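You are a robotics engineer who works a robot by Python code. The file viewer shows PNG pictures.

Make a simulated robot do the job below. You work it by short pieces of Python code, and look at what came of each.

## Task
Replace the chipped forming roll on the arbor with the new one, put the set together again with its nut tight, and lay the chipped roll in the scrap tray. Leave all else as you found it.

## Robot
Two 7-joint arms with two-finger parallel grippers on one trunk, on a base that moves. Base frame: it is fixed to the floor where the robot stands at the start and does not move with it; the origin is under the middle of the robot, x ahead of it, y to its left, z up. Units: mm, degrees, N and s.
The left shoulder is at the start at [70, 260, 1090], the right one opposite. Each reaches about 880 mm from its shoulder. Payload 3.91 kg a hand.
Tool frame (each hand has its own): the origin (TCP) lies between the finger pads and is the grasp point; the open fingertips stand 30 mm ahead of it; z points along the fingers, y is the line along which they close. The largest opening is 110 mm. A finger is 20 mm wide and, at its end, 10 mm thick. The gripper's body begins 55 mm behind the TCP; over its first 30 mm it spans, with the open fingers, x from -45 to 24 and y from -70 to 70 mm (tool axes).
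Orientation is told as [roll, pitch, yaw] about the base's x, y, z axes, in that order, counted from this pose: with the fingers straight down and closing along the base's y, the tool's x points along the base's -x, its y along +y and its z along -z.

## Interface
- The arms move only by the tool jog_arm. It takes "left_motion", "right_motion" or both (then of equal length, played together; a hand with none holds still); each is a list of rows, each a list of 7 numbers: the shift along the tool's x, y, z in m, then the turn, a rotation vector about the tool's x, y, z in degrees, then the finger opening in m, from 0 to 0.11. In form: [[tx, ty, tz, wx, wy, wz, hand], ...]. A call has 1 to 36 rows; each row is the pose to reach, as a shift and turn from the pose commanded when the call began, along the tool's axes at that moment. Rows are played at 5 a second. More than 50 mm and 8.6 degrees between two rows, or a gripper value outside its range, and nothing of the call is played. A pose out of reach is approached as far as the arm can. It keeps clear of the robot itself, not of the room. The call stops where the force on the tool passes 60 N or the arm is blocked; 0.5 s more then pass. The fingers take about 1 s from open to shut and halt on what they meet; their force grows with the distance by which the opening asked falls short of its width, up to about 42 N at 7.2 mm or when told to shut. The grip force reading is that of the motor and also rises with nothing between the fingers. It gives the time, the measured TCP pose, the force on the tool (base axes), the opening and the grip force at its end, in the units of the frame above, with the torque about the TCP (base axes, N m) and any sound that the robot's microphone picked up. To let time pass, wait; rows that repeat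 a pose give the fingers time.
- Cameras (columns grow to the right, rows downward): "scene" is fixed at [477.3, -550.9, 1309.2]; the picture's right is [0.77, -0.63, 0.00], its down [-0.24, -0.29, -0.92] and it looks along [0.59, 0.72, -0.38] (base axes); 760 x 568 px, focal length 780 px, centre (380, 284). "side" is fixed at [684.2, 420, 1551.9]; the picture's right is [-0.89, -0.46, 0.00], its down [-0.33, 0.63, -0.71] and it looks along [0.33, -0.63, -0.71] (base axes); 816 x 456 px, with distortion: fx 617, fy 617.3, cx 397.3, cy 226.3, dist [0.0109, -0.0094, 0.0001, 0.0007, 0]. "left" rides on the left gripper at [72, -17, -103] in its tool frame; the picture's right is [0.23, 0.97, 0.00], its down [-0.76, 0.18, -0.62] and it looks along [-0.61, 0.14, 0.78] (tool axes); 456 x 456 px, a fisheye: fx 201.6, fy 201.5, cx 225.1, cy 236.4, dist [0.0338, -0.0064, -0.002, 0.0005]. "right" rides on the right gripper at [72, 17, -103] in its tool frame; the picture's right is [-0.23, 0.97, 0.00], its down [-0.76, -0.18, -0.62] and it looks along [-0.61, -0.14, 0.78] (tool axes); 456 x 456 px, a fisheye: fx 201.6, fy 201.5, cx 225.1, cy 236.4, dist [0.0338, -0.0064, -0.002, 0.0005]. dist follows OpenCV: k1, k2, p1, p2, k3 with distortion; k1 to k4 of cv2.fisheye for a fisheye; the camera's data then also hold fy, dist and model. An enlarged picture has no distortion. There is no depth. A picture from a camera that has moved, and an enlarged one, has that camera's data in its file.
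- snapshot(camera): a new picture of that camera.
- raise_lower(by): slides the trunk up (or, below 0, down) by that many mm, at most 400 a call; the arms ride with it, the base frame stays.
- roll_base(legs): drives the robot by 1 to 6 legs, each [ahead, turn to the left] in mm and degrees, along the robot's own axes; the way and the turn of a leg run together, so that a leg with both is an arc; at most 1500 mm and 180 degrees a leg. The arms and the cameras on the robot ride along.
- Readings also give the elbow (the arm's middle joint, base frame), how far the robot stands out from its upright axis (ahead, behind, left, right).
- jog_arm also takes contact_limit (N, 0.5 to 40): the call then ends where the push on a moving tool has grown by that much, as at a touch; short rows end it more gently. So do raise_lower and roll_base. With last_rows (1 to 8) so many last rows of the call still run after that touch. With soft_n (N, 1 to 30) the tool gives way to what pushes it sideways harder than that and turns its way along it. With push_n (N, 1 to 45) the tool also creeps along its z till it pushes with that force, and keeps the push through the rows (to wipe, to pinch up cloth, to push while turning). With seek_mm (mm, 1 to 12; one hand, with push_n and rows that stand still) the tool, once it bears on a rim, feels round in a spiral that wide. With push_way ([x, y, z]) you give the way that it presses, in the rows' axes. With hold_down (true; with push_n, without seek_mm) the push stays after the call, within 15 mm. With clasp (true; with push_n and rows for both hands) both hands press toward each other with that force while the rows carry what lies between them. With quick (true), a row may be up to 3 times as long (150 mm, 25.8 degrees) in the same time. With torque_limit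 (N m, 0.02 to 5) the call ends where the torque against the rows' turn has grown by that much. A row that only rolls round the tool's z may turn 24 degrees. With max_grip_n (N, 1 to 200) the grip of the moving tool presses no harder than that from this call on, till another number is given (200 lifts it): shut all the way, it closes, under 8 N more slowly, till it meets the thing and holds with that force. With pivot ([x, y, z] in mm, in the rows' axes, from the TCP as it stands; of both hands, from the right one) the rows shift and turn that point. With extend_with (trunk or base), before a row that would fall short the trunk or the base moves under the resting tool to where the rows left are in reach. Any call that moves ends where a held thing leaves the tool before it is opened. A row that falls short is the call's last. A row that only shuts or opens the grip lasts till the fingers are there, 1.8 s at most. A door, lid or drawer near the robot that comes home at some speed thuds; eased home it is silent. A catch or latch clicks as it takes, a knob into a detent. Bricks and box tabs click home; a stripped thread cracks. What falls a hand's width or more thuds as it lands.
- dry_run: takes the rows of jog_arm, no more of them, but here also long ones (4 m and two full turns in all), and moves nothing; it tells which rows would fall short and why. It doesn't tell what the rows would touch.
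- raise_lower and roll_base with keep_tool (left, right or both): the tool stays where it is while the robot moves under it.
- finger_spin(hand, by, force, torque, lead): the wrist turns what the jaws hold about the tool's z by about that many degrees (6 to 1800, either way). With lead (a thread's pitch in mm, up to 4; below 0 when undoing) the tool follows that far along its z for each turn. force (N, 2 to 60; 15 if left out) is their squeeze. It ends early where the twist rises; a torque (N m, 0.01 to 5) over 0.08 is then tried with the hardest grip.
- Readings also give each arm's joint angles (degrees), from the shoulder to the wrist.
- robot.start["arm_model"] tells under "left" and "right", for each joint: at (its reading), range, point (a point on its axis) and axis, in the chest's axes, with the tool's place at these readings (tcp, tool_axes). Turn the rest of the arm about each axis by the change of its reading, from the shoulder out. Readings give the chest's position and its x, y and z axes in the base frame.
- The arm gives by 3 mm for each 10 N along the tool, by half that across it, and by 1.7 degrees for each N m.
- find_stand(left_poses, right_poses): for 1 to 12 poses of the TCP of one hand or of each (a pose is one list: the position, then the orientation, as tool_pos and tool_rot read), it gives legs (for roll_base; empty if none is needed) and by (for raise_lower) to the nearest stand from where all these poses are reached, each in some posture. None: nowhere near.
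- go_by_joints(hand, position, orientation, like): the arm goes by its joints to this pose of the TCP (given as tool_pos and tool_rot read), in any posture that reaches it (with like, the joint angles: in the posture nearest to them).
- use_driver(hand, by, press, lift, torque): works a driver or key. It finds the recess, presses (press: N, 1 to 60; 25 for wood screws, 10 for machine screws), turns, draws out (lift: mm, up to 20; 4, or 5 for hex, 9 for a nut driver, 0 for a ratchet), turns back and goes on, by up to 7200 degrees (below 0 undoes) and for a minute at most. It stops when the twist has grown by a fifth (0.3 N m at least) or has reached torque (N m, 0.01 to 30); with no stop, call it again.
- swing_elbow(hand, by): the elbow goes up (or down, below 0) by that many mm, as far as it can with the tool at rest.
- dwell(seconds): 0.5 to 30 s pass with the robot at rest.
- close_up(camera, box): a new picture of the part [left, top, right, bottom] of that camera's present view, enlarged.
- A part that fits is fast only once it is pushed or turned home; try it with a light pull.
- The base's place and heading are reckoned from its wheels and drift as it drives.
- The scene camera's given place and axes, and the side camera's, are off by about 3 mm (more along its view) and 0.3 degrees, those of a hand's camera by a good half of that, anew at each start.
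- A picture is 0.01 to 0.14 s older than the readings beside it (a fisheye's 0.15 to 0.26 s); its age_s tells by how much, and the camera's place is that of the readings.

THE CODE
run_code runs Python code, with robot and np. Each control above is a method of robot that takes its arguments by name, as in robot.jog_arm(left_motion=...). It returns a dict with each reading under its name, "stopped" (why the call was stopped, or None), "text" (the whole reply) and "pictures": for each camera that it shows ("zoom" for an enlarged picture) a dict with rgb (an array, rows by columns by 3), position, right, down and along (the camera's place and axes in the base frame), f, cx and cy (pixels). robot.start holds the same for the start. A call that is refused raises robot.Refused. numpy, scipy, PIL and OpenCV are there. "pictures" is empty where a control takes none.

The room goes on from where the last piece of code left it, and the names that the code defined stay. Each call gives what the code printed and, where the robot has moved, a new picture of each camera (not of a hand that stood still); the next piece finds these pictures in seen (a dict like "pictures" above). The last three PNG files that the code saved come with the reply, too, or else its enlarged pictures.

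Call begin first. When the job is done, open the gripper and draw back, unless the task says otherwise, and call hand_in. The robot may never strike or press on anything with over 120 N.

Request:
begin()

```text
The code runs in /workdir/runs/start0.
clock: 0.0
left_tool_pos: [369.9, 116.7, 1132.7]
left_tool_rot: [-0.2, 0.0, 0.1]
left_ft_force: [-0.2, -0.1, 1.2]
left_ft_torque: [0.01, 0.02, 0.02]
left_gripper_width: 110.1
left_grip_force: 0.1
left_joint angles: [138.9, 19.9, -89.1, 116.1, -83.6, 48.9, -170.5]
left_elbow: [310.1, 357.6, 1368.7]
right_tool_pos: [368.5, -116.3, 1088.2]
right_tool_rot: [0.1, -0.1, -0.2]
right_ft_force: [0.4, -0.2, 0.6]
right_ft_torque: [0.01, 0.02, -0.02]
right_gripper_width: 110.1
right_grip_force: 0.0
right_joint angles: [131.2, 20.5, -85.1, 122.3, -83.6, 42.7, -164.0]
right_elbow: [342.0, -367.3, 1330.6]
trunk travel left (down, up): [-600.0, 340.0]
robot x, y, heading: [3.9, 1.6, 0.1]
stands out: [420.0, 284.0, 416.0, 426.0]
chest position: [0.9, 0.0, 1089.6]
chest axes: [[1.0, 0.0, -0.0001], [0.0, 1.0, 0.0], [0.0001, 0.0, 1.0]]
at 0 s; pictures: scene, right, left, side
```

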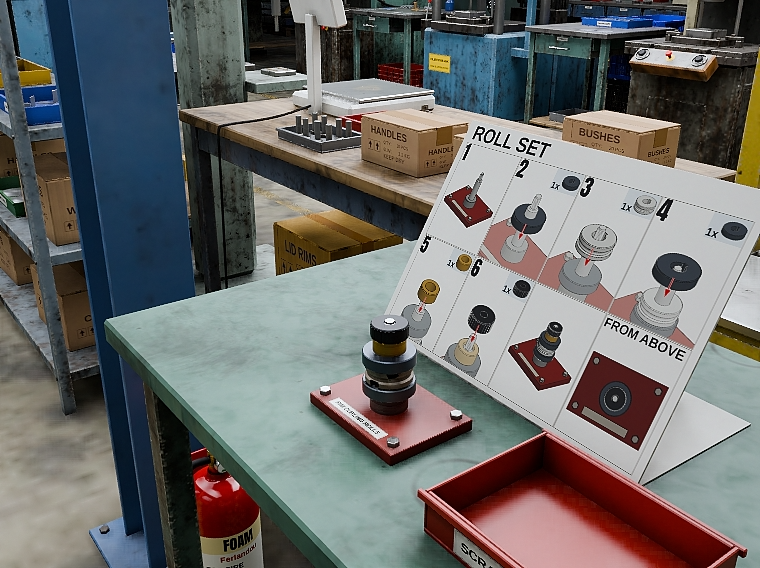

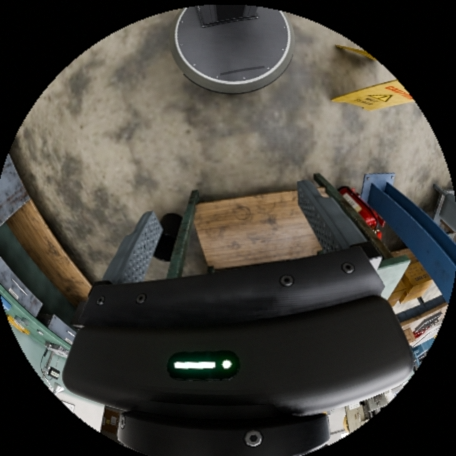

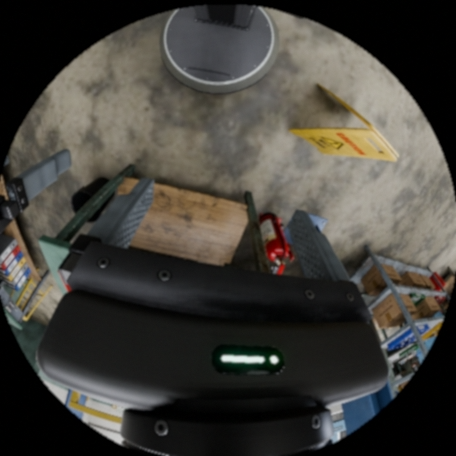

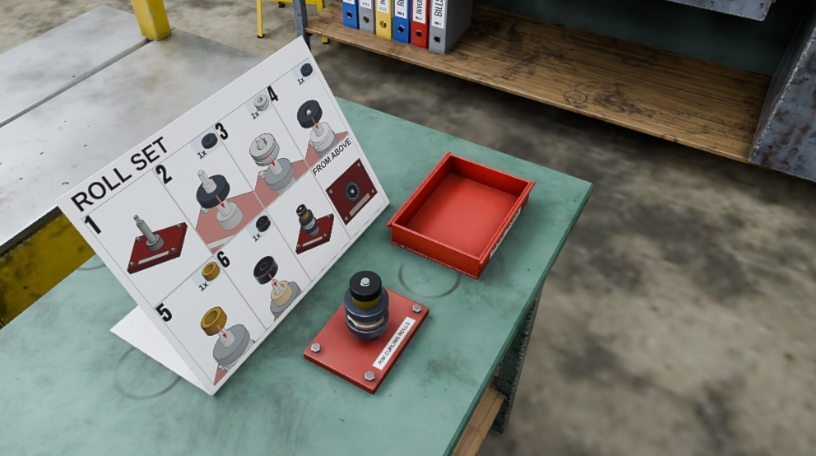

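```python
import numpy as np, cv2
from PIL import Image
print(robot.start.keys())
for k,v in robot.start['pictures'].items():
    print(k,{a:b for a,b in v.items() if a!='rgb'})
print(robot.start['arm_model'])
def cu(cam,box,name):
    r=robot.close_up(camera=cam,box=box)
    p=r['pictures']['zoom']
    Image.fromarray(p['rgb']).save(name+'.png')
    return p
z1=cu('scene',[390,110,760,490],'a')
z2=cu('scene',[300,290,480,470],'b')
z3=cu('side',[290,250,440,400],'c')
print({a:b for a,b in z1.items() if a!='rgb'}, z1['rgb'].shape)
```

```text
dict_keys(['stopped', 'text', 'clock', 'left_tool_pos', 'left_tool_rot', 'left_ft_force', 'left_ft_torque', 'left_gripper_width', 'left_grip_force', 'left_joint angles', 'left_elbow', 'right_tool_pos', 'right_tool_rot', 'right_ft_force', 'right_ft_torque', 'right_gripper_width', 'right_grip_force', 'right_joint angles', 'right_elbow', 'trunk travel left (down, up)', 'robot x, y, heading', 'stands out', 'chest position', 'chest axes', 'pictures', 'arm_model'])
scene {'position': array([ 477.3, -550.9, 1309.2]), 'right': array([ 0.7743, -0.6328,  0.    ]), 'down': array([-0.241 , -0.2949, -0.9246]), 'along': array([ 0.5851,  0.716 , -0.3808]), 'f': 780.3, 'cx': 380.0, 'cy': 284.0, 'age_s': 0.109}
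right {'position': array([ 297.5,  -98.9, 1190.2]), 'right': array([2.272e-01, 9.738e-01, 5.000e-04]), 'down': array([ 0.762 , -0.1781,  0.6225]), 'along': array([ 0.6064, -0.141 , -0.7826]), 'f': 201.6, 'cx': 225.1, 'cy': 236.4, 'fy': 201.5, 'dist': array([ 0.0338, -0.0064, -0.002 ,  0.0005]), 'model': 'fisheye', 'age_s': 0.215}
left {'position': array([ 296.8,   98.7, 1235.1]), 'right': array([-2.291e-01,  9.734e-01, -5.000e-04]), 'down': array([0.7619, 0.1796, 0.6223]), 'along': array([ 0.6058,  0.1421, -0.7828]), 'f': 201.6, 'cx': 225.1, 'cy': 236.4, 'fy': 201.5, 'dist': array([ 0.0338, -0.0064, -0.002 ,  0.0005]), 'model': 'fisheye', 'age_s': 0.182}
side {'position': array([ 684.2,  420. , 1551.9]), 'right': array([-0.8859, -0.4638,  0.    ]), 'down': array([-0.3273,  0.6251, -0.7086]), 'along': array([ 0.3287, -0.6278, -0.7056]), 'f': 617.0, 'cx': 397.3, 'cy': 226.3, 'fy': 617.3, 'dist': array([ 0.0109, -0.0094,  0.0001,  0.0007,  0.    ]), 'model': 'radial', 'age_s': 0.11}
{'left': {'at': [138.93, 19.9, -89.11, 116.06, -83.65, 48.93, -170.46], 'range': [[-66.0, 170.0], [-23.0, 147.0], [-147.0, 147.0], [2.0, 144.0], [-84.0, 84.0], [-115.0, 115.0], [-172.0, 172.0]], 'point': [[69.8, 187.8, 0.1], [69.8, 260.2, 0.1], [140.0, 298.8, 80.6], [310.1, 359.8, 276.6], [311.4, 125.7, 283.4], [369.1, 116.1, 232.5], [369.1, 116.0, 177.5]], 'axis': [[0.0, -1.0, 0.0], [-0.754, 0.0, 0.6569], [-0.6176, -0.3403, -0.709], [0.7574, -0.0147, -0.6528], [-0.6479, 0.1073, -0.7541], [0.1644, 0.9864, -0.0009], [-0.0002, 0.0009, 1.0]], 'slides': [False, False, False, False, False, False, False], 'tcp': [369.1, 115.9, 42.5], 'tool_axes': [[-1.0, -0.0013, -0.0002], [-0.0013, 1.0, -0.0009], [0.0002, -0.0009, -1.0]]}, 'right': {'at': [131.17, 20.49, -85.06, 122.31, -83.65, 42.73, -163.96], 'range':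 [[-66.0, 170.0], [-23.0, 147.0], [-147.0, 147.0], [2.0, 144.0], [-84.0, 84.0], [-115.0, 115.0], [-172.0, 172.0]], 'point': [[69.8, -187.8, 0.1], [69.8, -260.1, 0.1], [149.9, -299.9, 70.1], [343.0, -363.7, 242.6], [317.8, -130.9, 244.9], [368.4, -116.3, 188.0], [368.4, -116.3, 133.0]], 'axis': [[0.0, -1.0, 0.0], [0.6584, 0.0, -0.7526], [0.705, -0.3501, 0.6168], [-0.6787, -0.0807, 0.73], [0.7059, 0.2029, 0.6787], [-0.2767, 0.961, 0.0005], [0.0001, 0.0005, -1.0]], 'slides': [False, False, False, False, False, False, False], 'tcp': [368.4, -116.2, -2.0], 'tool_axes': [[-1.0, -0.0004, -0.0001], [-0.0004, 1.0, 0.0005], [0.0001, 0.0005, -1.0]]}}
{'position': array([ 477.3, -550.9, 1309.2]), 'right': array([ 0.7743, -0.6328,  0.    ]), 'down': array([-0.241 , -0.2949, -0.9246]), 'along': array([ 0.5851,  0.716 , -0.3808]), 'f': 1166.3, 'cx': 192.0, 'cy': 260.1, 'age_s': 0.109} (568, 760, 3)
at 0 s; pictures: a.png, b.png, c.png
```

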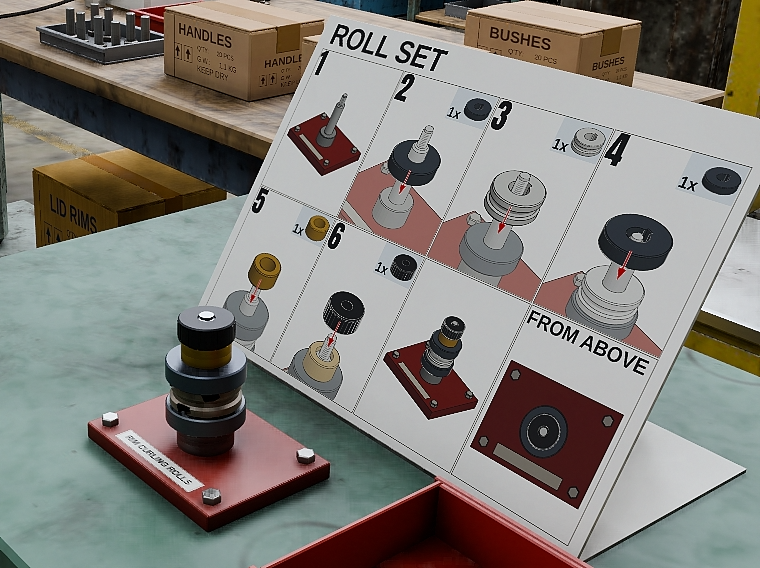

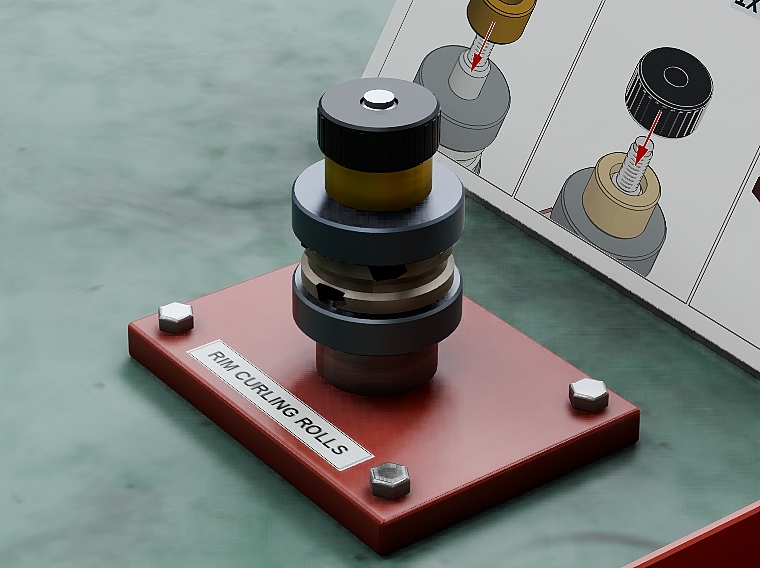

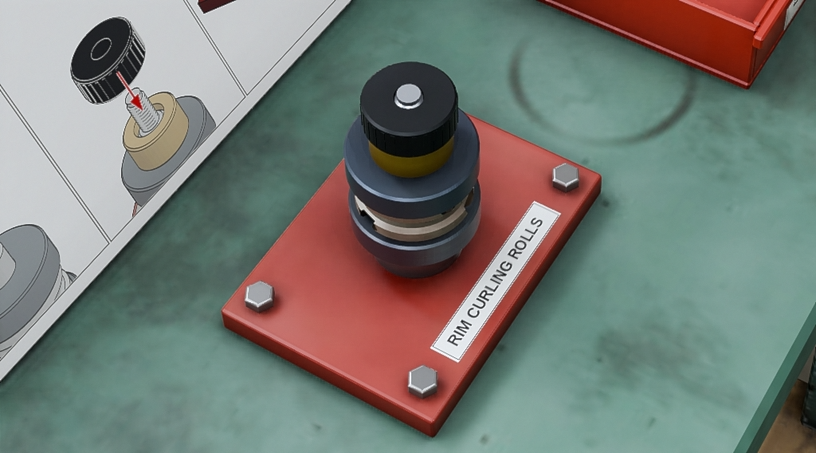

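```python
z1=cu('scene',[470,140,640,300],'a')
z2=cu('scene',[600,170,760,350],'b')
z3=cu('scene',[480,300,700,470],'c')
```

```text
at 0 s; pictures: a.png, b.png, c.png
```

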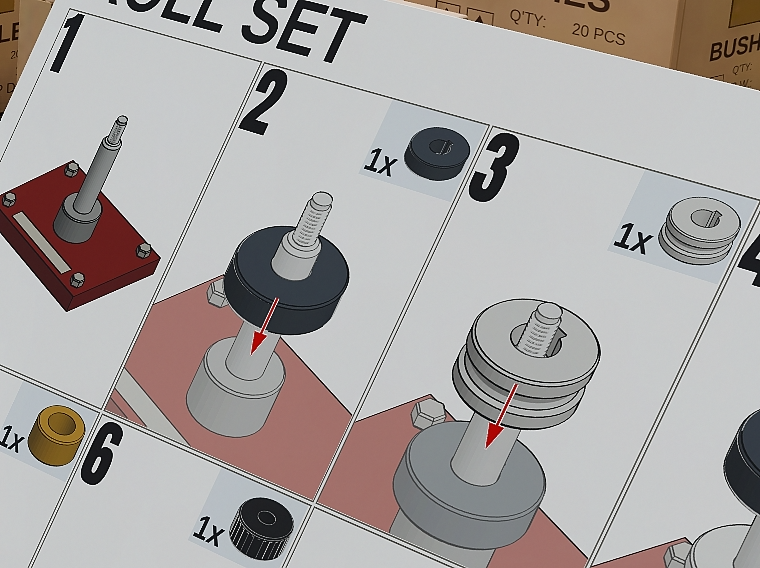

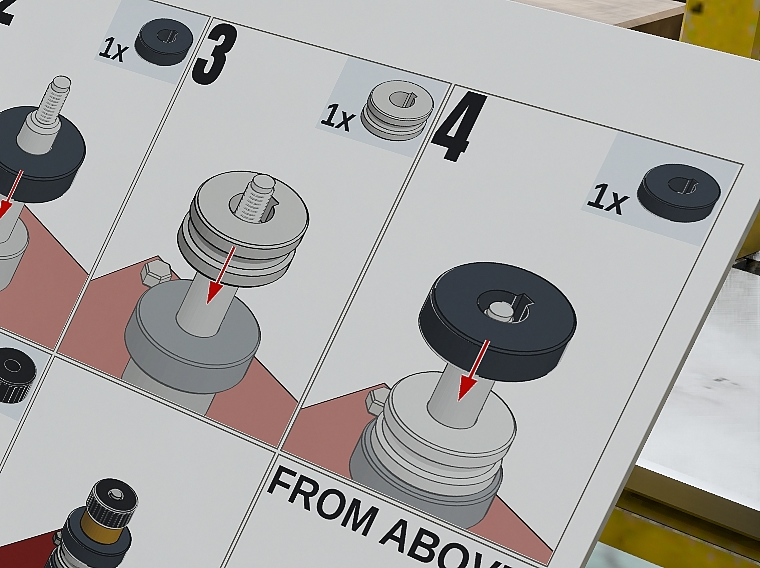

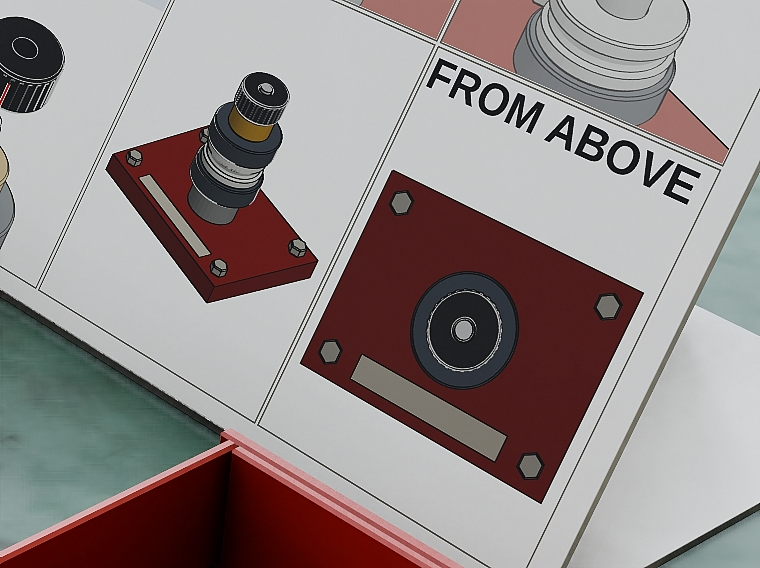

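```python
z1=cu('side',[50,30,400,400],'a')
z2=cu('right',[130,150,400,330],'b')
z3=cu('left',[60,150,330,330],'c')
```

```text
at 0 s; pictures: a.png, b.png, c.png
```

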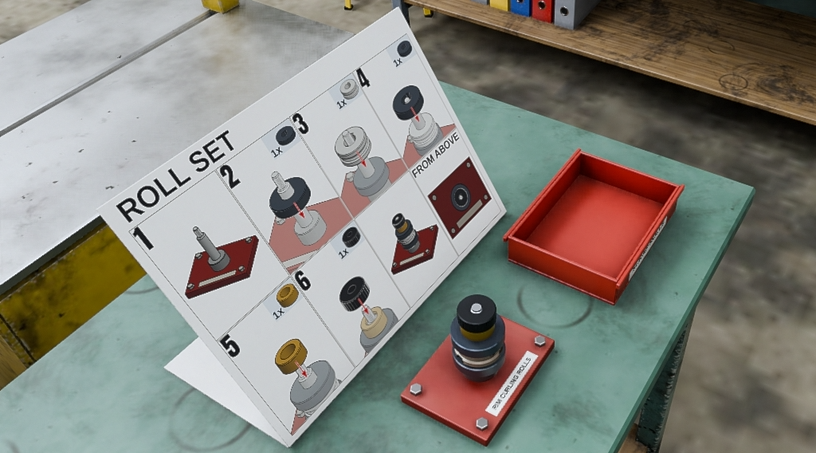

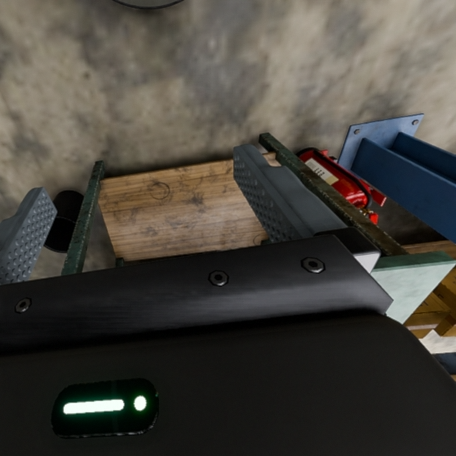

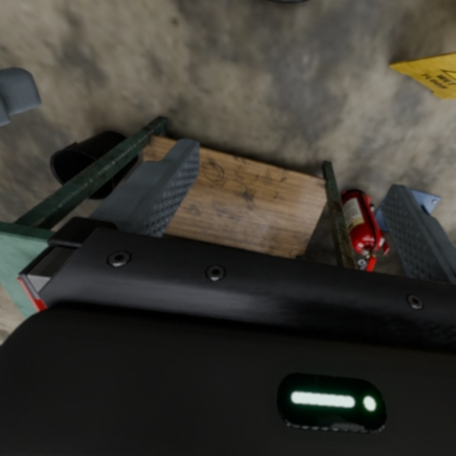

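```python
from scipy.spatial.transform import Rotation as Rot
np.set_printoptions(precision=2,suppress=True,linewidth=160)
R0=np.diag([-1.,1,-1])
def rpy2R(r): return Rot.from_euler('xyz',r,degrees=True).as_matrix()@R0
def R2rpy(R): return Rot.from_matrix(R@R0.T).as_euler('xyz',degrees=True)
def ray(p,u,v):
    f=p['f'];fy=p.get('fy',f)
    K=np.array([[f,0,p['cx']],[0,fy,p['cy']],[0,0,1.]])
    pt=np.array([[[u,v]]],float)
    m=p.get('model')
    if m=='fisheye':
        xd=(u-p['cx'])/f; yd=(v-p['cy'])/fy; td=np.hypot(xd,yd); k=p['dist']; t=td
        for i in range(30):
            t=t-(t*(1+k[0]*t**2+k[1]*t**4+k[2]*t**6+k[3]*t**8)-td)/(1+3*k[0]*t**2+5*k[1]*t**4+7*k[2]*t**6+9*k[3]*t**8)
        c=np.array([np.sin(t)*xd/max(td,1e-9),np.sin(t)*yd/max(td,1e-9),np.cos(t)])
    elif m=='radial':
        x,y=cv2.undistortPoints(pt,K,np.array(p['dist']))[0,0]; c=np.array([x,y,1])
    else: c=np.array([(u-p['cx'])/f,(v-p['cy'])/fy,1])
    d=c[0]*p['right']+c[1]*p['down']+c[2]*p['along']
    return np.array(p['position'],float),d/np.linalg.norm(d)
def proj(p,X):
    X=np.atleast_2d(np.array(X,float))-p['position']
    c=np.stack([X@p['right'],X@p['down'],X@p['along']],1)
    f=p['f'];fy=p.get('fy',f);m=p.get('model')
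    if m=='fisheye':
        r=np.hypot(c[:,0],c[:,1]);t=np.arctan2(r,c[:,2]);k=p['dist']
        td=t*(1+k[0]*t**2+k[1]*t**4+k[2]*t**6+k[3]*t**8)
        x=td*c[:,0]/np.maximum(r,1e-9);y=td*c[:,1]/np.maximum(r,1e-9)
    else:
        x=c[:,0]/c[:,2];y=c[:,1]/c[:,2]
        if m=='radial':
            k=p['dist'];r2=x*x+y*y;s=1+k[0]*r2+k[1]*r2**2+k[4]*r2**3
            x,y=x*s+2*k[2]*x*y+k[3]*(r2+2*x*x),y*s+k[2]*(r2+2*y*y)+2*k[3]*x*y
    return np.stack([f*x+p['cx'],fy*y+p['cy']],1)
def tri(*obs):
    A=np.zeros((3,3));b=np.zeros(3);rs=[]
    for p,u,v in obs:
        o,d=ray(p,u,v);M=np.eye(3)-np.outer(d,d);A+=M;b+=M@o;rs.append((o,M))
    X=np.linalg.solve(A,b)
    return X,[round(float(np.linalg.norm(M@(X-o))),2) for o,M in rs]
def onz(p,u,v,z):
    o,d=ray(p,u,v);return o+d*(z-o[2])/d[2]
sc=robot.start['pictures']['scene'];sd=robot.start['pictures']['side']
A=cu('scene',[300,290,480,470],'b');B=cu('side',[290,250,440,400],'c')
print('top',tri((A,378,96),(B,408,94)))
print('bolt',tri((A,175,311),(B,423,378)))
print('bolt',tri((A,390,473),(B,566,174)))
print('plate corner top',tri((A,128,325),(B,433,423)))
print('plate corner top',tri((A,381,524),(B,601,177)))
print('plate corner bot',tri((A,381,556),(B,600,193)))
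print('tray corner',tri((sc,546,432),(sd,388,225)),tri((sc,418,492),(sd,482,262)),tri((sc,747,552),(sd,449,152)))
```

```text
top (array([945.36,   5.6 , 969.87]), [0.84, 0.84])
bolt (array([906.2 ,  68.39, 875.95]), [0.89, 0.89])
bolt (array([900.92, -54.29, 874.93]), [0.96, 0.96])
plate corner top (array([894.67,  81.04, 868.81]), [0.8, 0.8])
plate corner top (array([888.2 , -65.29, 867.57]), [1.06, 1.06])
plate corner bot (array([888.25, -65.22, 855.69]), [0.98, 0.98])
tray corner (array([1002.91, -159.46,  895.16]), [0.95, 0.95]) (array([ 846.82, -152.55,  897.67]), [2.45, 2.45]) (array([ 993.42, -363.03,  895.44]), [1.81, 1.81])
at 0 s; pictures: b.png, c.png
```

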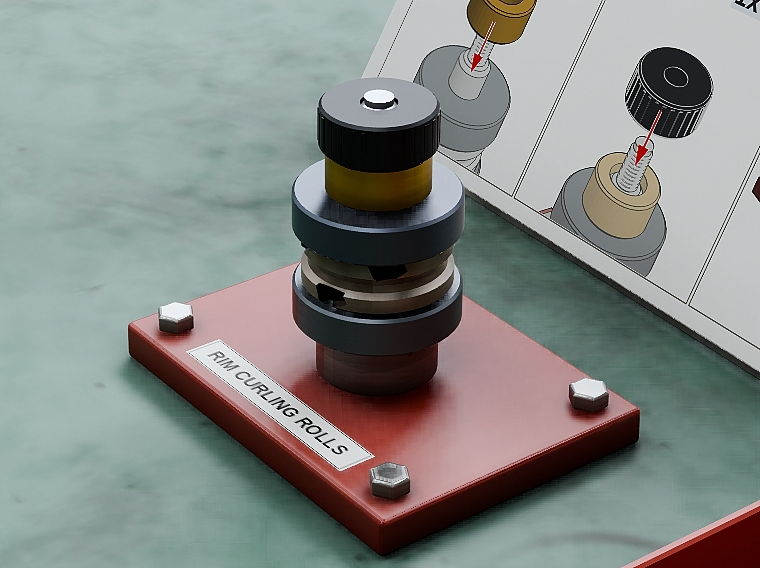

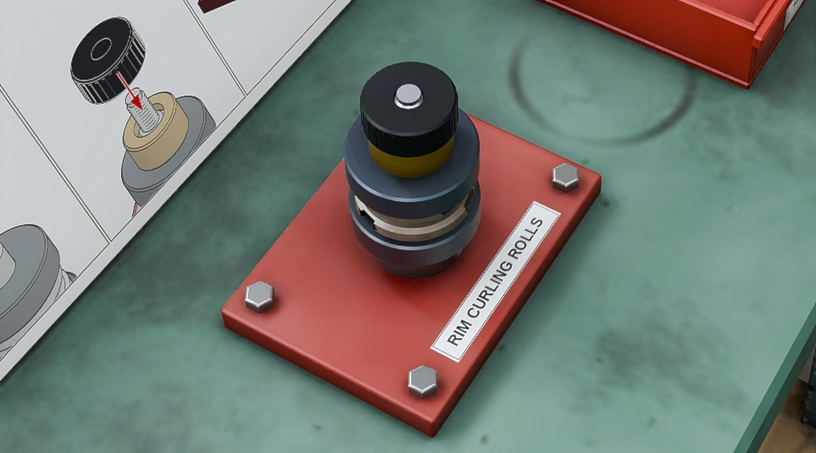

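```python
ZT=856
print('corner L',onz(sc,105,320,ZT),'corner R',onz(sd,592,183,ZT), onz(sd,447,455,ZT), onz(sc,340,565,ZT))
print('left edge', onz(sc,400,243,ZT),'right edge',onz(sd,338,97,ZT),'back',onz(sd,0,328,ZT),onz(sd,100,255,ZT))
print('board bottom',onz(sd,213,394,ZT),onz(sd,390,203,ZT),onz(sc,640,484,ZT),'foot',onz(sc,750,425,ZT),onz(sd,110,330,ZT))
print('board top',tri((sc,471,119),(sd,57,203)))
o,d=ray(sd,303,38); print([ (z,onz(sd,303,38,z)) for z in (1080,1100,1120)])
ax=np.array([945.4,5.6])
def zat(p,u,v,off=0):
    o,d=ray(p,u,v); h=np.linalg.norm(ax-o[:2])-off; t=h/np.linalg.norm(d[:2]); return (o+d*t)[2]
def wid(p,u0,u1,v):
    o,d0=ray(p,u0,v);o,d1=ray(p,u1,v);o,d=ray(p,(u0+u1)/2,v); h=np.linalg.norm(ax-o[:2]); t=h/np.linalg.norm(d[:2]); return t*np.linalg.norm(d0-d1)
for n,u0,u1,v in [('nut',317,441,120),('bush',325,432,170),('ring',291,466,205),('roll',301,455,270),('ring',293,463,305),('boss',316,438,360),('stud',362,395,97)]:
    print(n,wid(A,u0,u1,v))
for n,v,r in [('nut top',130,20),('nut bot',172,20),('bush bot',210,17),('ring top',234,28),('ring bot',264,28),('ring2 top',324,28),('ring2 bot',355,28),('boss bot',394,20)]:
    print(n,zat(A,378,v,r))
z=cu('side',[380,140,550,290],'a')
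z=cu('scene',[260,70,470,190],'b')
z=cu('side',[280,0,816,200],'c')
```

```text
corner L [799.54 439.51 856.  ] corner R [ 761.16 -447.49  856.  ] [782.34 108.02 856.  ] [ 768.5  -143.11  856.  ]
left edge [1319.82  424.85  856.  ] right edge [1286.62 -471.83  856.  ] back [1399.03  227.93  856.  ] [1381.47   66.11  856.  ]
board bottom [1075.07  172.17  856.  ] [1044.56 -242.13  856.  ] [1050.47 -235.78  856.  ] foot [1228.98 -250.92  856.  ] [1263.12  160.67  856.  ]
board top (array([1215.19,  166.3 , 1119.29]), [1.81, 1.81])
[(1080, array([1227.59, -300.4 , 1080.  ])), (1100, array([1204.56, -269.86, 1100.  ])), (1120, array([1181.53, -239.33, 1120.  ]))]
nut 40.52839260089252
bush 35.27714769012171
ring 58.02446922847146
roll 51.652552952000775
ring 57.3660410586548
boss 41.58524657533817
stud 10.746681780035384
nut top 966.6930515948484
nut bot 951.7484792370673
bush bot 936.4645726529925
ring top 933.5844689262456
ring bot 922.6652925306066
ring2 top 900.4782201010426
ring2 bot 888.8287933944631
boss bot 869.009171990712
at 0 s; pictures: a.png, b.png, c.png
```

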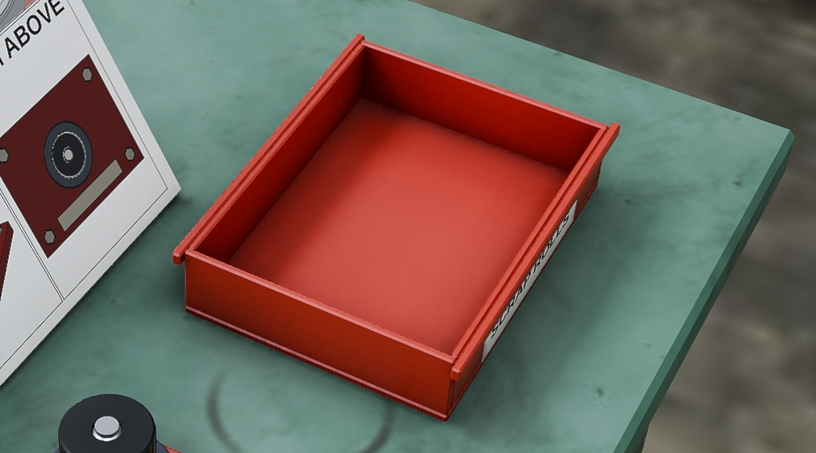

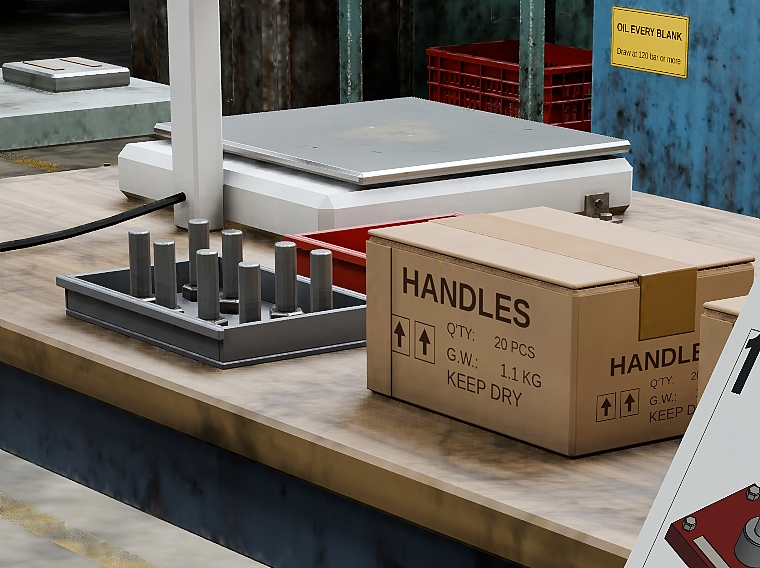

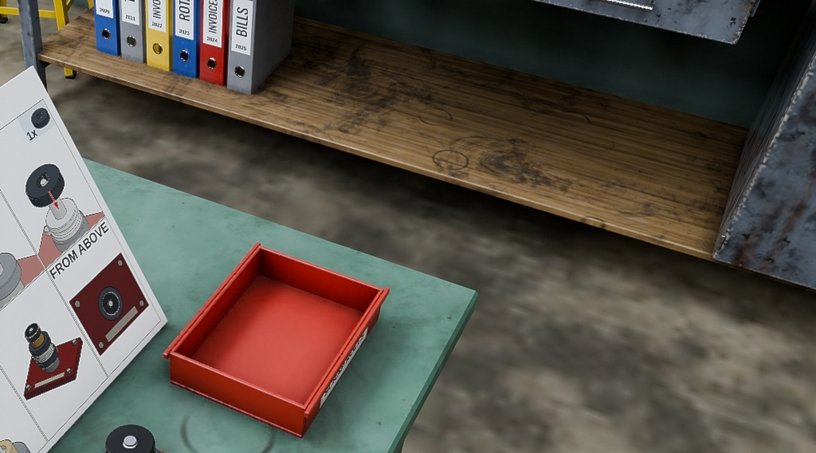

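```python
S={}
def upd(r):
    for k,v in r.items():
        if k not in('pictures',): S[k]=v
    return r
upd(robot.start)
def pose(h): return np.array(S[h+'_tool_pos'],float), rpy2R(S[h+'_tool_rot'])
GR={'left':0.11,'right':0.11}
def mkrows(h,p,R=None,g=None,step=40,astep=7.5,n=None,hold=0,frm=None):
    p0,Rc=pose(h) if frm is None else frm
    if R is None: R=Rc
    R=np.array(R,float)
    if R.shape==(3,): R=rpy2R(R)
    if g is None: g=GR[h]
    d=Rc.T@(np.array(p,float)-p0); w=Rot.from_matrix(Rc.T@R).as_rotvec(degrees=True)
    if n is None: n=max(1,int(np.ceil(max(np.linalg.norm(d)/step,np.linalg.norm(w)/astep))))
    rows=[list(d*i/n/1000)+list(w*i/n)+[g] for i in range(1,n+1)]
    rows+= [rows[-1]]*hold
    return [[float(x) for x in r] for r in rows]
def show(r,h=None):
    for hh in ([h] if h else ['left','right']):
        print(hh,'pos',r.get(hh+'_tool_pos'),'rot',r.get(hh+'_tool_rot'),'F',r.get(hh+'_ft_force'),'T',r.get(hh+'_ft_torque'),'w',r.get(hh+'_gripper_width'),'gf',r.get(hh+'_grip_force'),'q',r.get(hh+'_joint angles'))
    if r.get('stopped'): print('STOPPED',r['stopped'])
def mv(h,p,R=None,g=None,step=40,astep=7.5,n=None,hold=0,quiet=False,**kw):
    rows=mkrows(h,p,R,g,step,astep,n,hold)
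    if g is not None: GR[h]=g
    r=upd(robot.jog_arm(**{h+'_motion':rows},**kw))
    if not quiet or r.get('stopped'): show(r,h)
    return r
def dry(h,p,R=None):
    r=robot.dry_run(**{h+'_motion':mkrows(h,p,R)}); print(r['text']); return r
dry('left',[450,250,1250],[0,-60,20])
dry('right',[450,-250,1250],[0,-60,-20])
```

```text
every row is in reach
every row is in reach
at 0 s; pictures: scene, side
```

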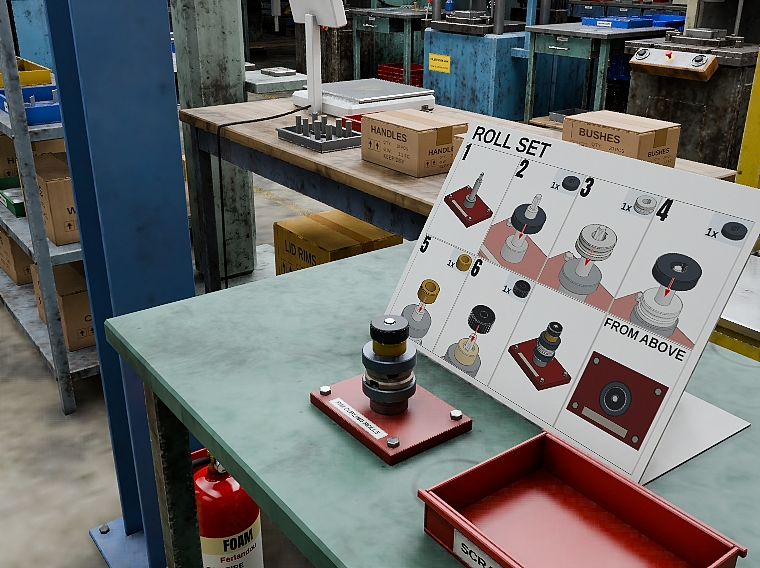

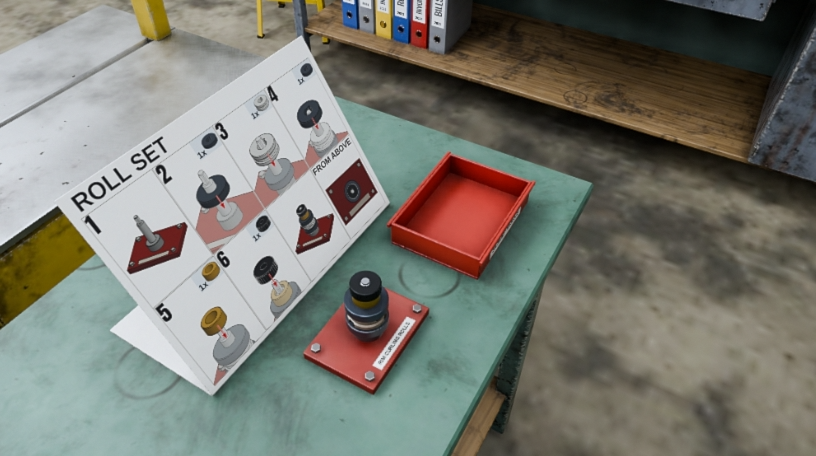

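```python
r=mv('left',[520,220,1250],[0,-55,20])
r=mv('right',[520,-220,1250],[0,-55,-20])
def snap(cam,name=None,rot=False,scale=2):
    p=robot.snapshot(camera=cam)['pictures'][cam]
    if name:
        im=Image.fromarray(p['rgb'])
        if rot: im=im.rotate(180)
        im.resize((im.width*scale,im.height*scale),Image.LANCZOS).save(name+'.png')
    return p
L=snap('left','a',True);Rr=snap('right','b',True)
```

```text
left pos [518.7, 219.1, 1250.5] rot [0.0, -55.1, 19.8] F [1.0, 0.6, -0.1] T [0.04, 0.02, 0.0] w 110.1 gf 0.0 q [161.7, 17.7, -120.4, 114.0, -77.0, 7.0, -167.0]
right pos [520.5, -219.3, 1251.0] rot [-0.4, -54.7, -19.5] F [0.4, 0.5, 0.1] T [0.04, -0.04, -0.01] w 110.1 gf 0.0 q [163.2, 16.5, -123.4, 113.5, -73.9, 8.2, -167.3]
at 4 s; pictures: scene, right, left, side, a.png, b.png
```

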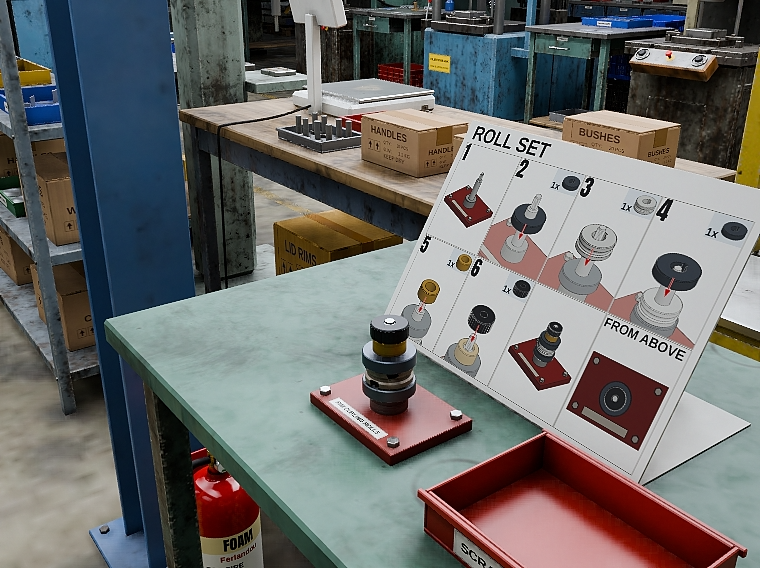

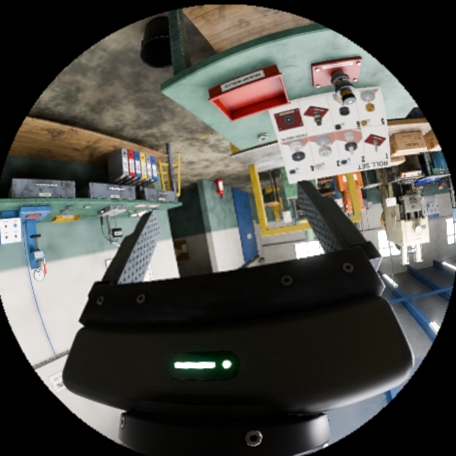

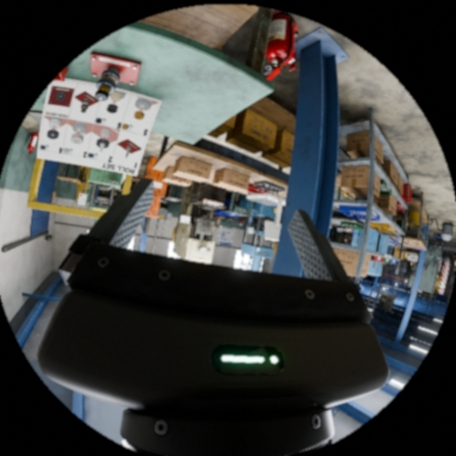

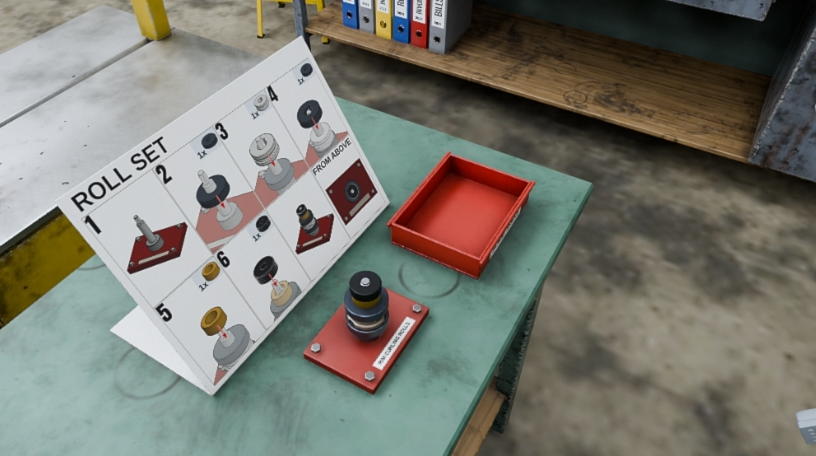

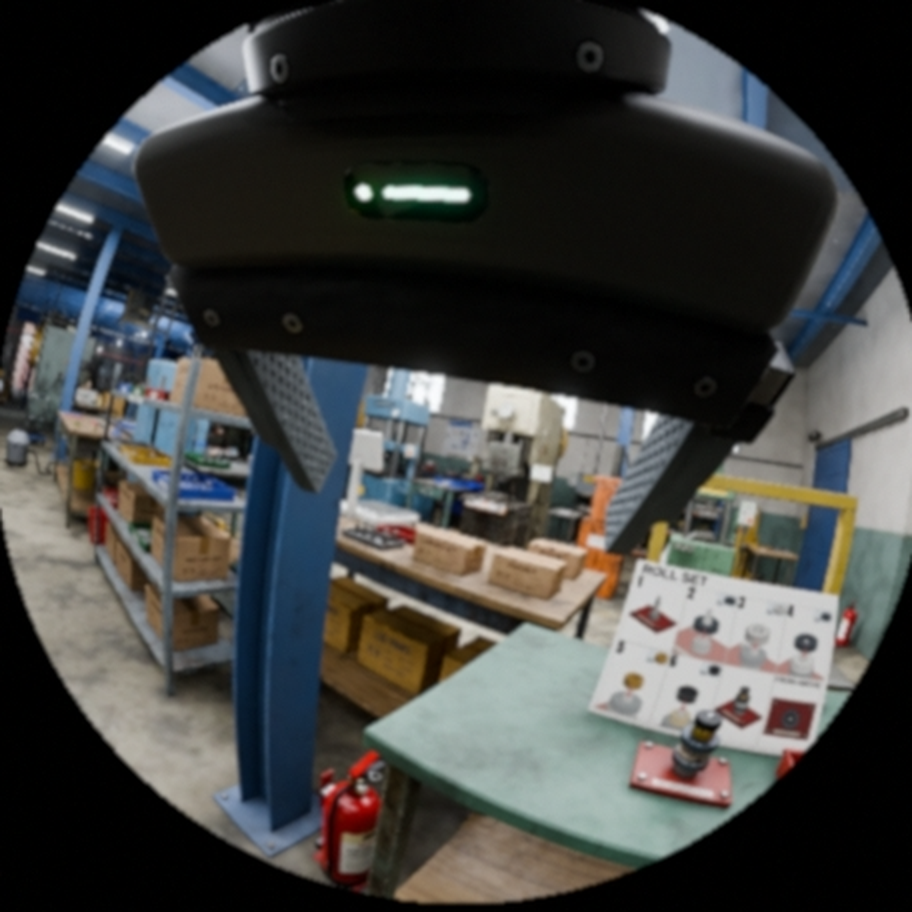

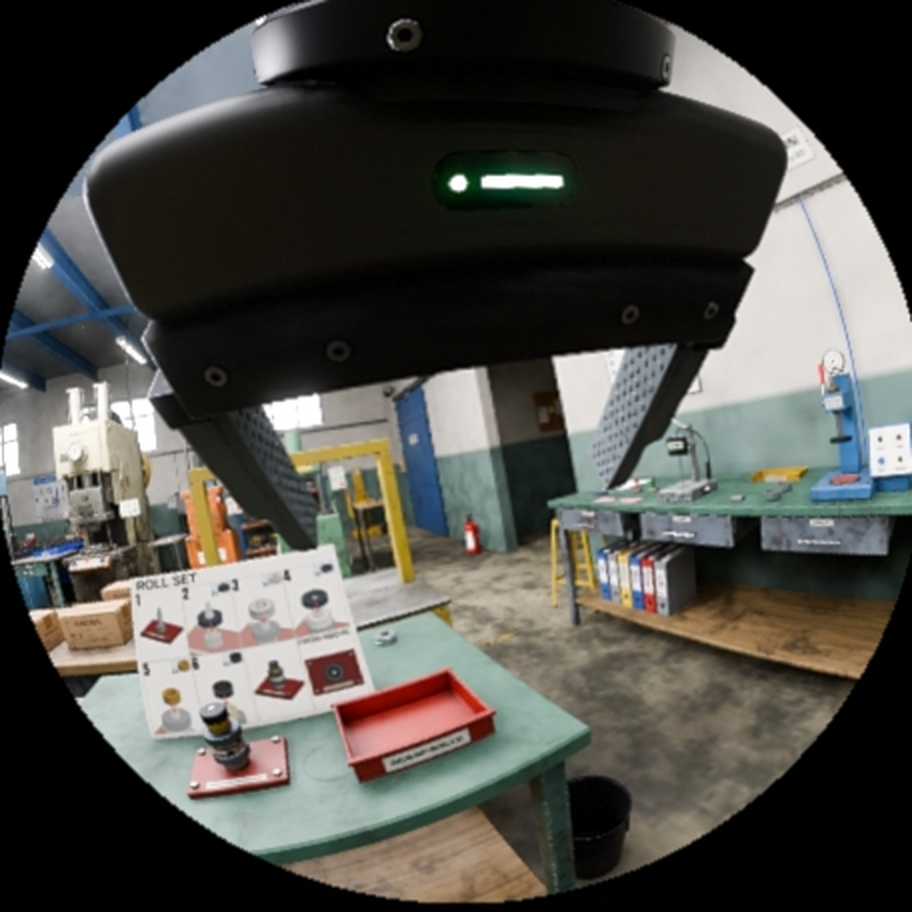

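```python
z=cu('right',[235,110,295,170],'a')
print({a:b for a,b in z.items() if a!='rgb'})
print(onz(Rr,263,137,868))
z2=cu('right',[160,40,400,200],'b')
```

```text
{'position': array([ 407.2, -159. , 1251.5]), 'right': array([0.45, 0.87, 0.18]), 'down': array([-0.12, -0.14,  0.98]), 'along': array([ 0.88, -0.47,  0.04]), 'f': 1125.4, 'cx': -32.8, 'cy': 839.6, 'age_s': 0.194}
[1299.04 -340.23  868.  ]
at 4 s; pictures: a.png, b.png
```

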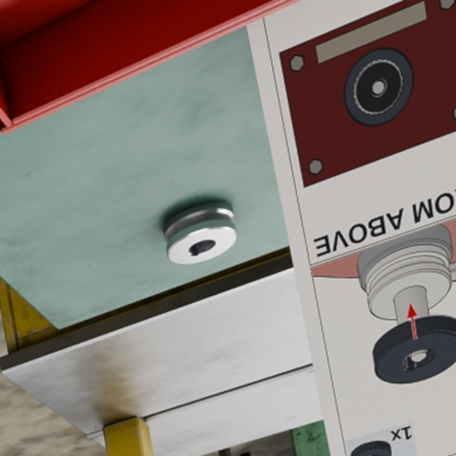

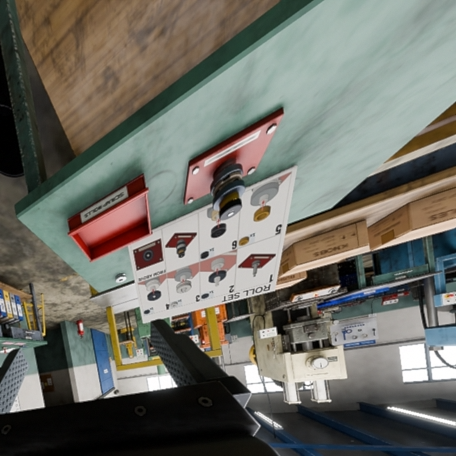

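```python
R1=robot.start['pictures']['right']; L1=robot.start['pictures']['left']
print('leg feet',onz(R1,195,192,0),onz(R1,317,176,0),onz(L1,131,166,0),onz(L1,248,193,0))
print('bucket',onz(R1,172,214,0),onz(L1,90,186,0), tri((R1,170,228),(Rr,157,42)))
print('exting',onz(R1,343,190,0),onz(L1,268,215,0))
print('sign',onz(R1,333,100,0),onz(R1,336,47,0),onz(L1,292,131,0),onz(L1,320,85,0))
print('base edge',onz(R1,234,93,0),onz(R1,234,85,150))
print(robot.find_stand(right_poses=[[1299,-340,885,0,0,0],[1299,-340,1000,0,0,0]]))
```

```text
leg feet [ 813.62 -420.64    0.  ] [862.77 390.47   0.  ] [ 812.42 -425.54   -0.  ] [850.62 387.94   0.  ]
bucket [ 936.32 -633.81    0.  ] [1013.97 -778.15    0.  ] (array([ 1659.1 , -1203.18,  -973.31]), [18.54, 18.54])
exting [999.83 598.55   0.  ] [985.27 583.09   0.  ]
sign [378.54 524.48   0.  ] [ 50.27 591.91   0.  ] [369.41 529.49   0.  ] [ 32.81 601.83   0.  ]
base edge [274.21 -43.83   0.  ] [238.36 -42.11 150.  ]
{'stopped': None, 'text': 'legs: [[525.0, 0.0], [0.0, 60.0]]\nby: 0.0', 'legs': [[525.0, 0.0], [0.0, 60.0]], 'by': 0.0, 'pictures': {}}
at 4 s; pictures: scene, side
```

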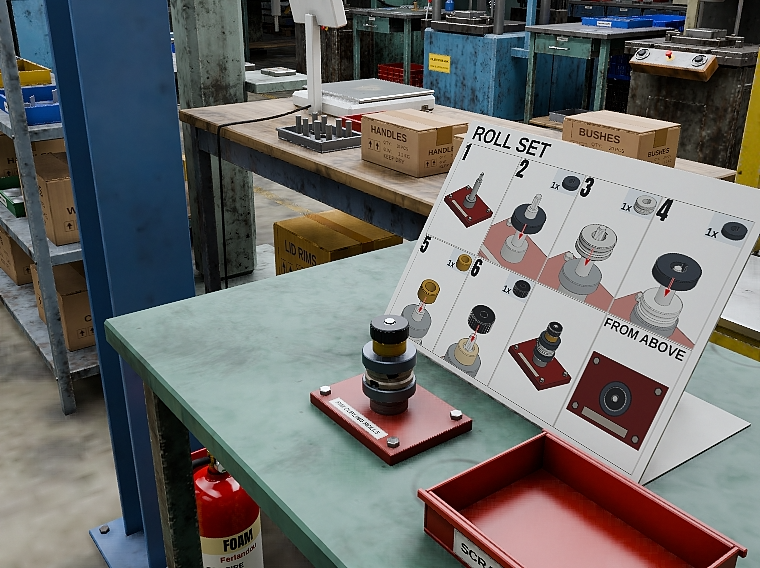

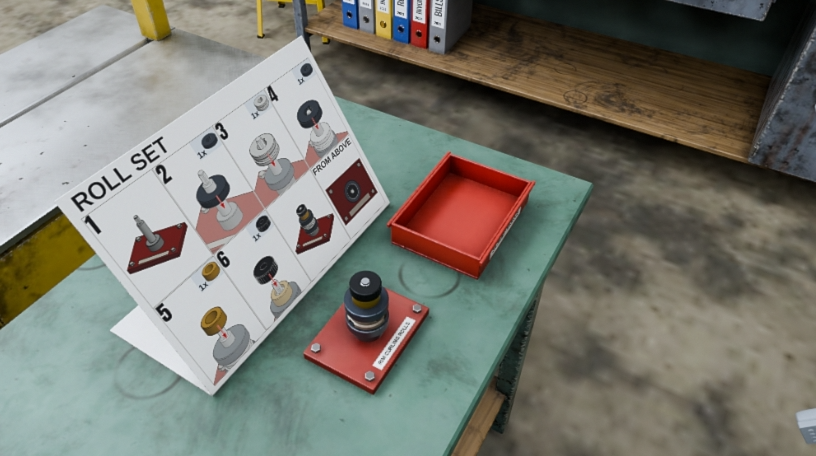

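```python
def drive(legs,**kw):
    r=upd(robot.roll_base(legs=legs,**kw)); print(r['robot x, y, heading'],r['stopped']); show(r); return r
r=drive([[0,-27],[525,0]])
print(r['text'])
```

```text
[476.3, -236.3, -27.3] None
left pos [1038.4, -283.1, 1249.1] rot [0.1, -55.0, -7.6] F [-0.3, 0.8, -0.9] T [0.03, 0.01, -0.01] w 110.1 gf 0.0 q [161.7, 17.7, -120.4, 114.0, -77.0, 7.0, -167.1]
right pos [839.1, -671.6, 1248.7] rot [-0.5, -54.8, -46.6] F [-0.2, 0.1, -0.6] T [0.0, -0.01, -0.02] w 110.1 gf 0.1 q [163.2, 16.5, -123.3, 113.6, -73.9, 8.0, -167.2]
clock: 8.9
left_tool_pos: [1038.4, -283.1, 1249.1]
left_tool_rot: [0.1, -55.0, -7.6]
left_ft_force: [-0.3, 0.8, -0.9]
left_ft_torque: [0.03, 0.01, -0.01]
left_gripper_width: 110.1
left_grip_force: 0.0
left_joint angles: [161.7, 17.7, -120.4, 114.0, -77.0, 7.0, -167.1]
left_elbow: [814.2, -18.7, 1437.8]
right_tool_pos: [839.1, -671.6, 1248.7]
right_tool_rot: [-0.5, -54.8, -46.6]
right_ft_force: [-0.2, 0.1, -0.6]
right_ft_torque: [0.0, -0.01, -0.02]
right_gripper_width: 110.1
right_grip_force: 0.1
right_joint angles: [163.2, 16.5, -123.3, 113.6, -73.9, 8.0, -167.2]
right_elbow: [491.1, -631.7, 1438.2]
trunk travel left (down, up): [-600.0, 340.0]
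robot x, y, heading: [476.3, -236.3, -27.3]
stands out: [572.0, 284.0, 422.0, 414.0]
chest position: [476.7, -239.0, 1089.5]
chest axes: [[0.8887, -0.4586, -0.0011], [0.4586, 0.8887, 0.0001], [0.0009, -0.0006, 1.0]]
at 9 s; pictures: scene, right, left, side
```

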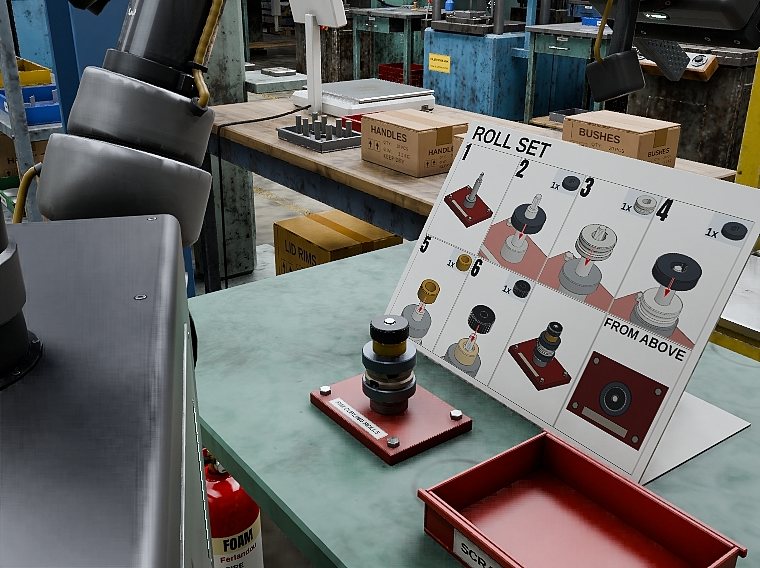

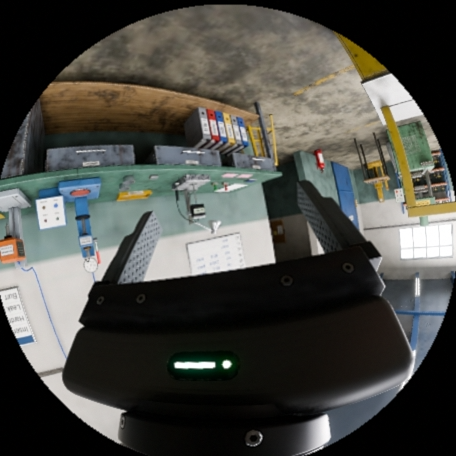

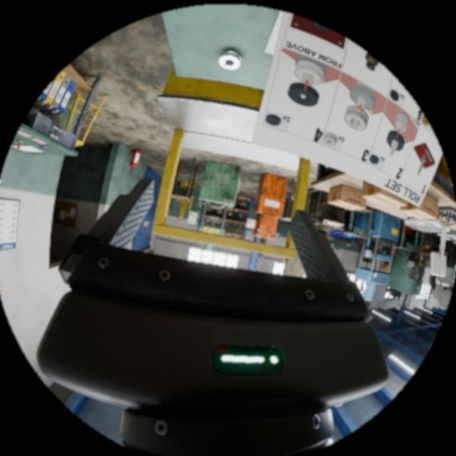

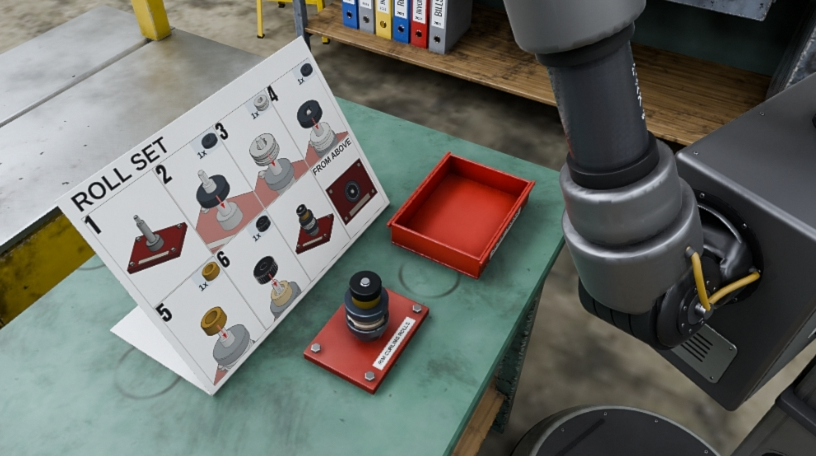

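```python
L2=seen['left']
z=cu('left',[200,30,260,90],'a')
print(onz(L2,230,62,878))
r=drive([[0,80]])
```

```text
[1274.13 -339.95  878.  ]
[474.2, -238.5, 56.0] None
left pos [580.6, 314.2, 1249.7] rot [0.0, -55.1, 76.1] F [0.2, -0.4, 0.4] T [0.01, 0.0, -0.03] w 110.1 gf 0.1 q [161.7, 17.8, -120.3, 114.1, -77.1, 7.0, -167.0]
right pos [945.1, 73.6, 1249.5] rot [-0.4, -54.8, 37.1] F [-0.4, -0.4, 0.4] T [-0.03, 0.02, 0.01] w 110.1 gf 0.0 q [163.1, 16.5, -123.3, 113.7, -74.0, 8.0, -167.2]
at 13 s; pictures: scene, right, left, side, a.png
```

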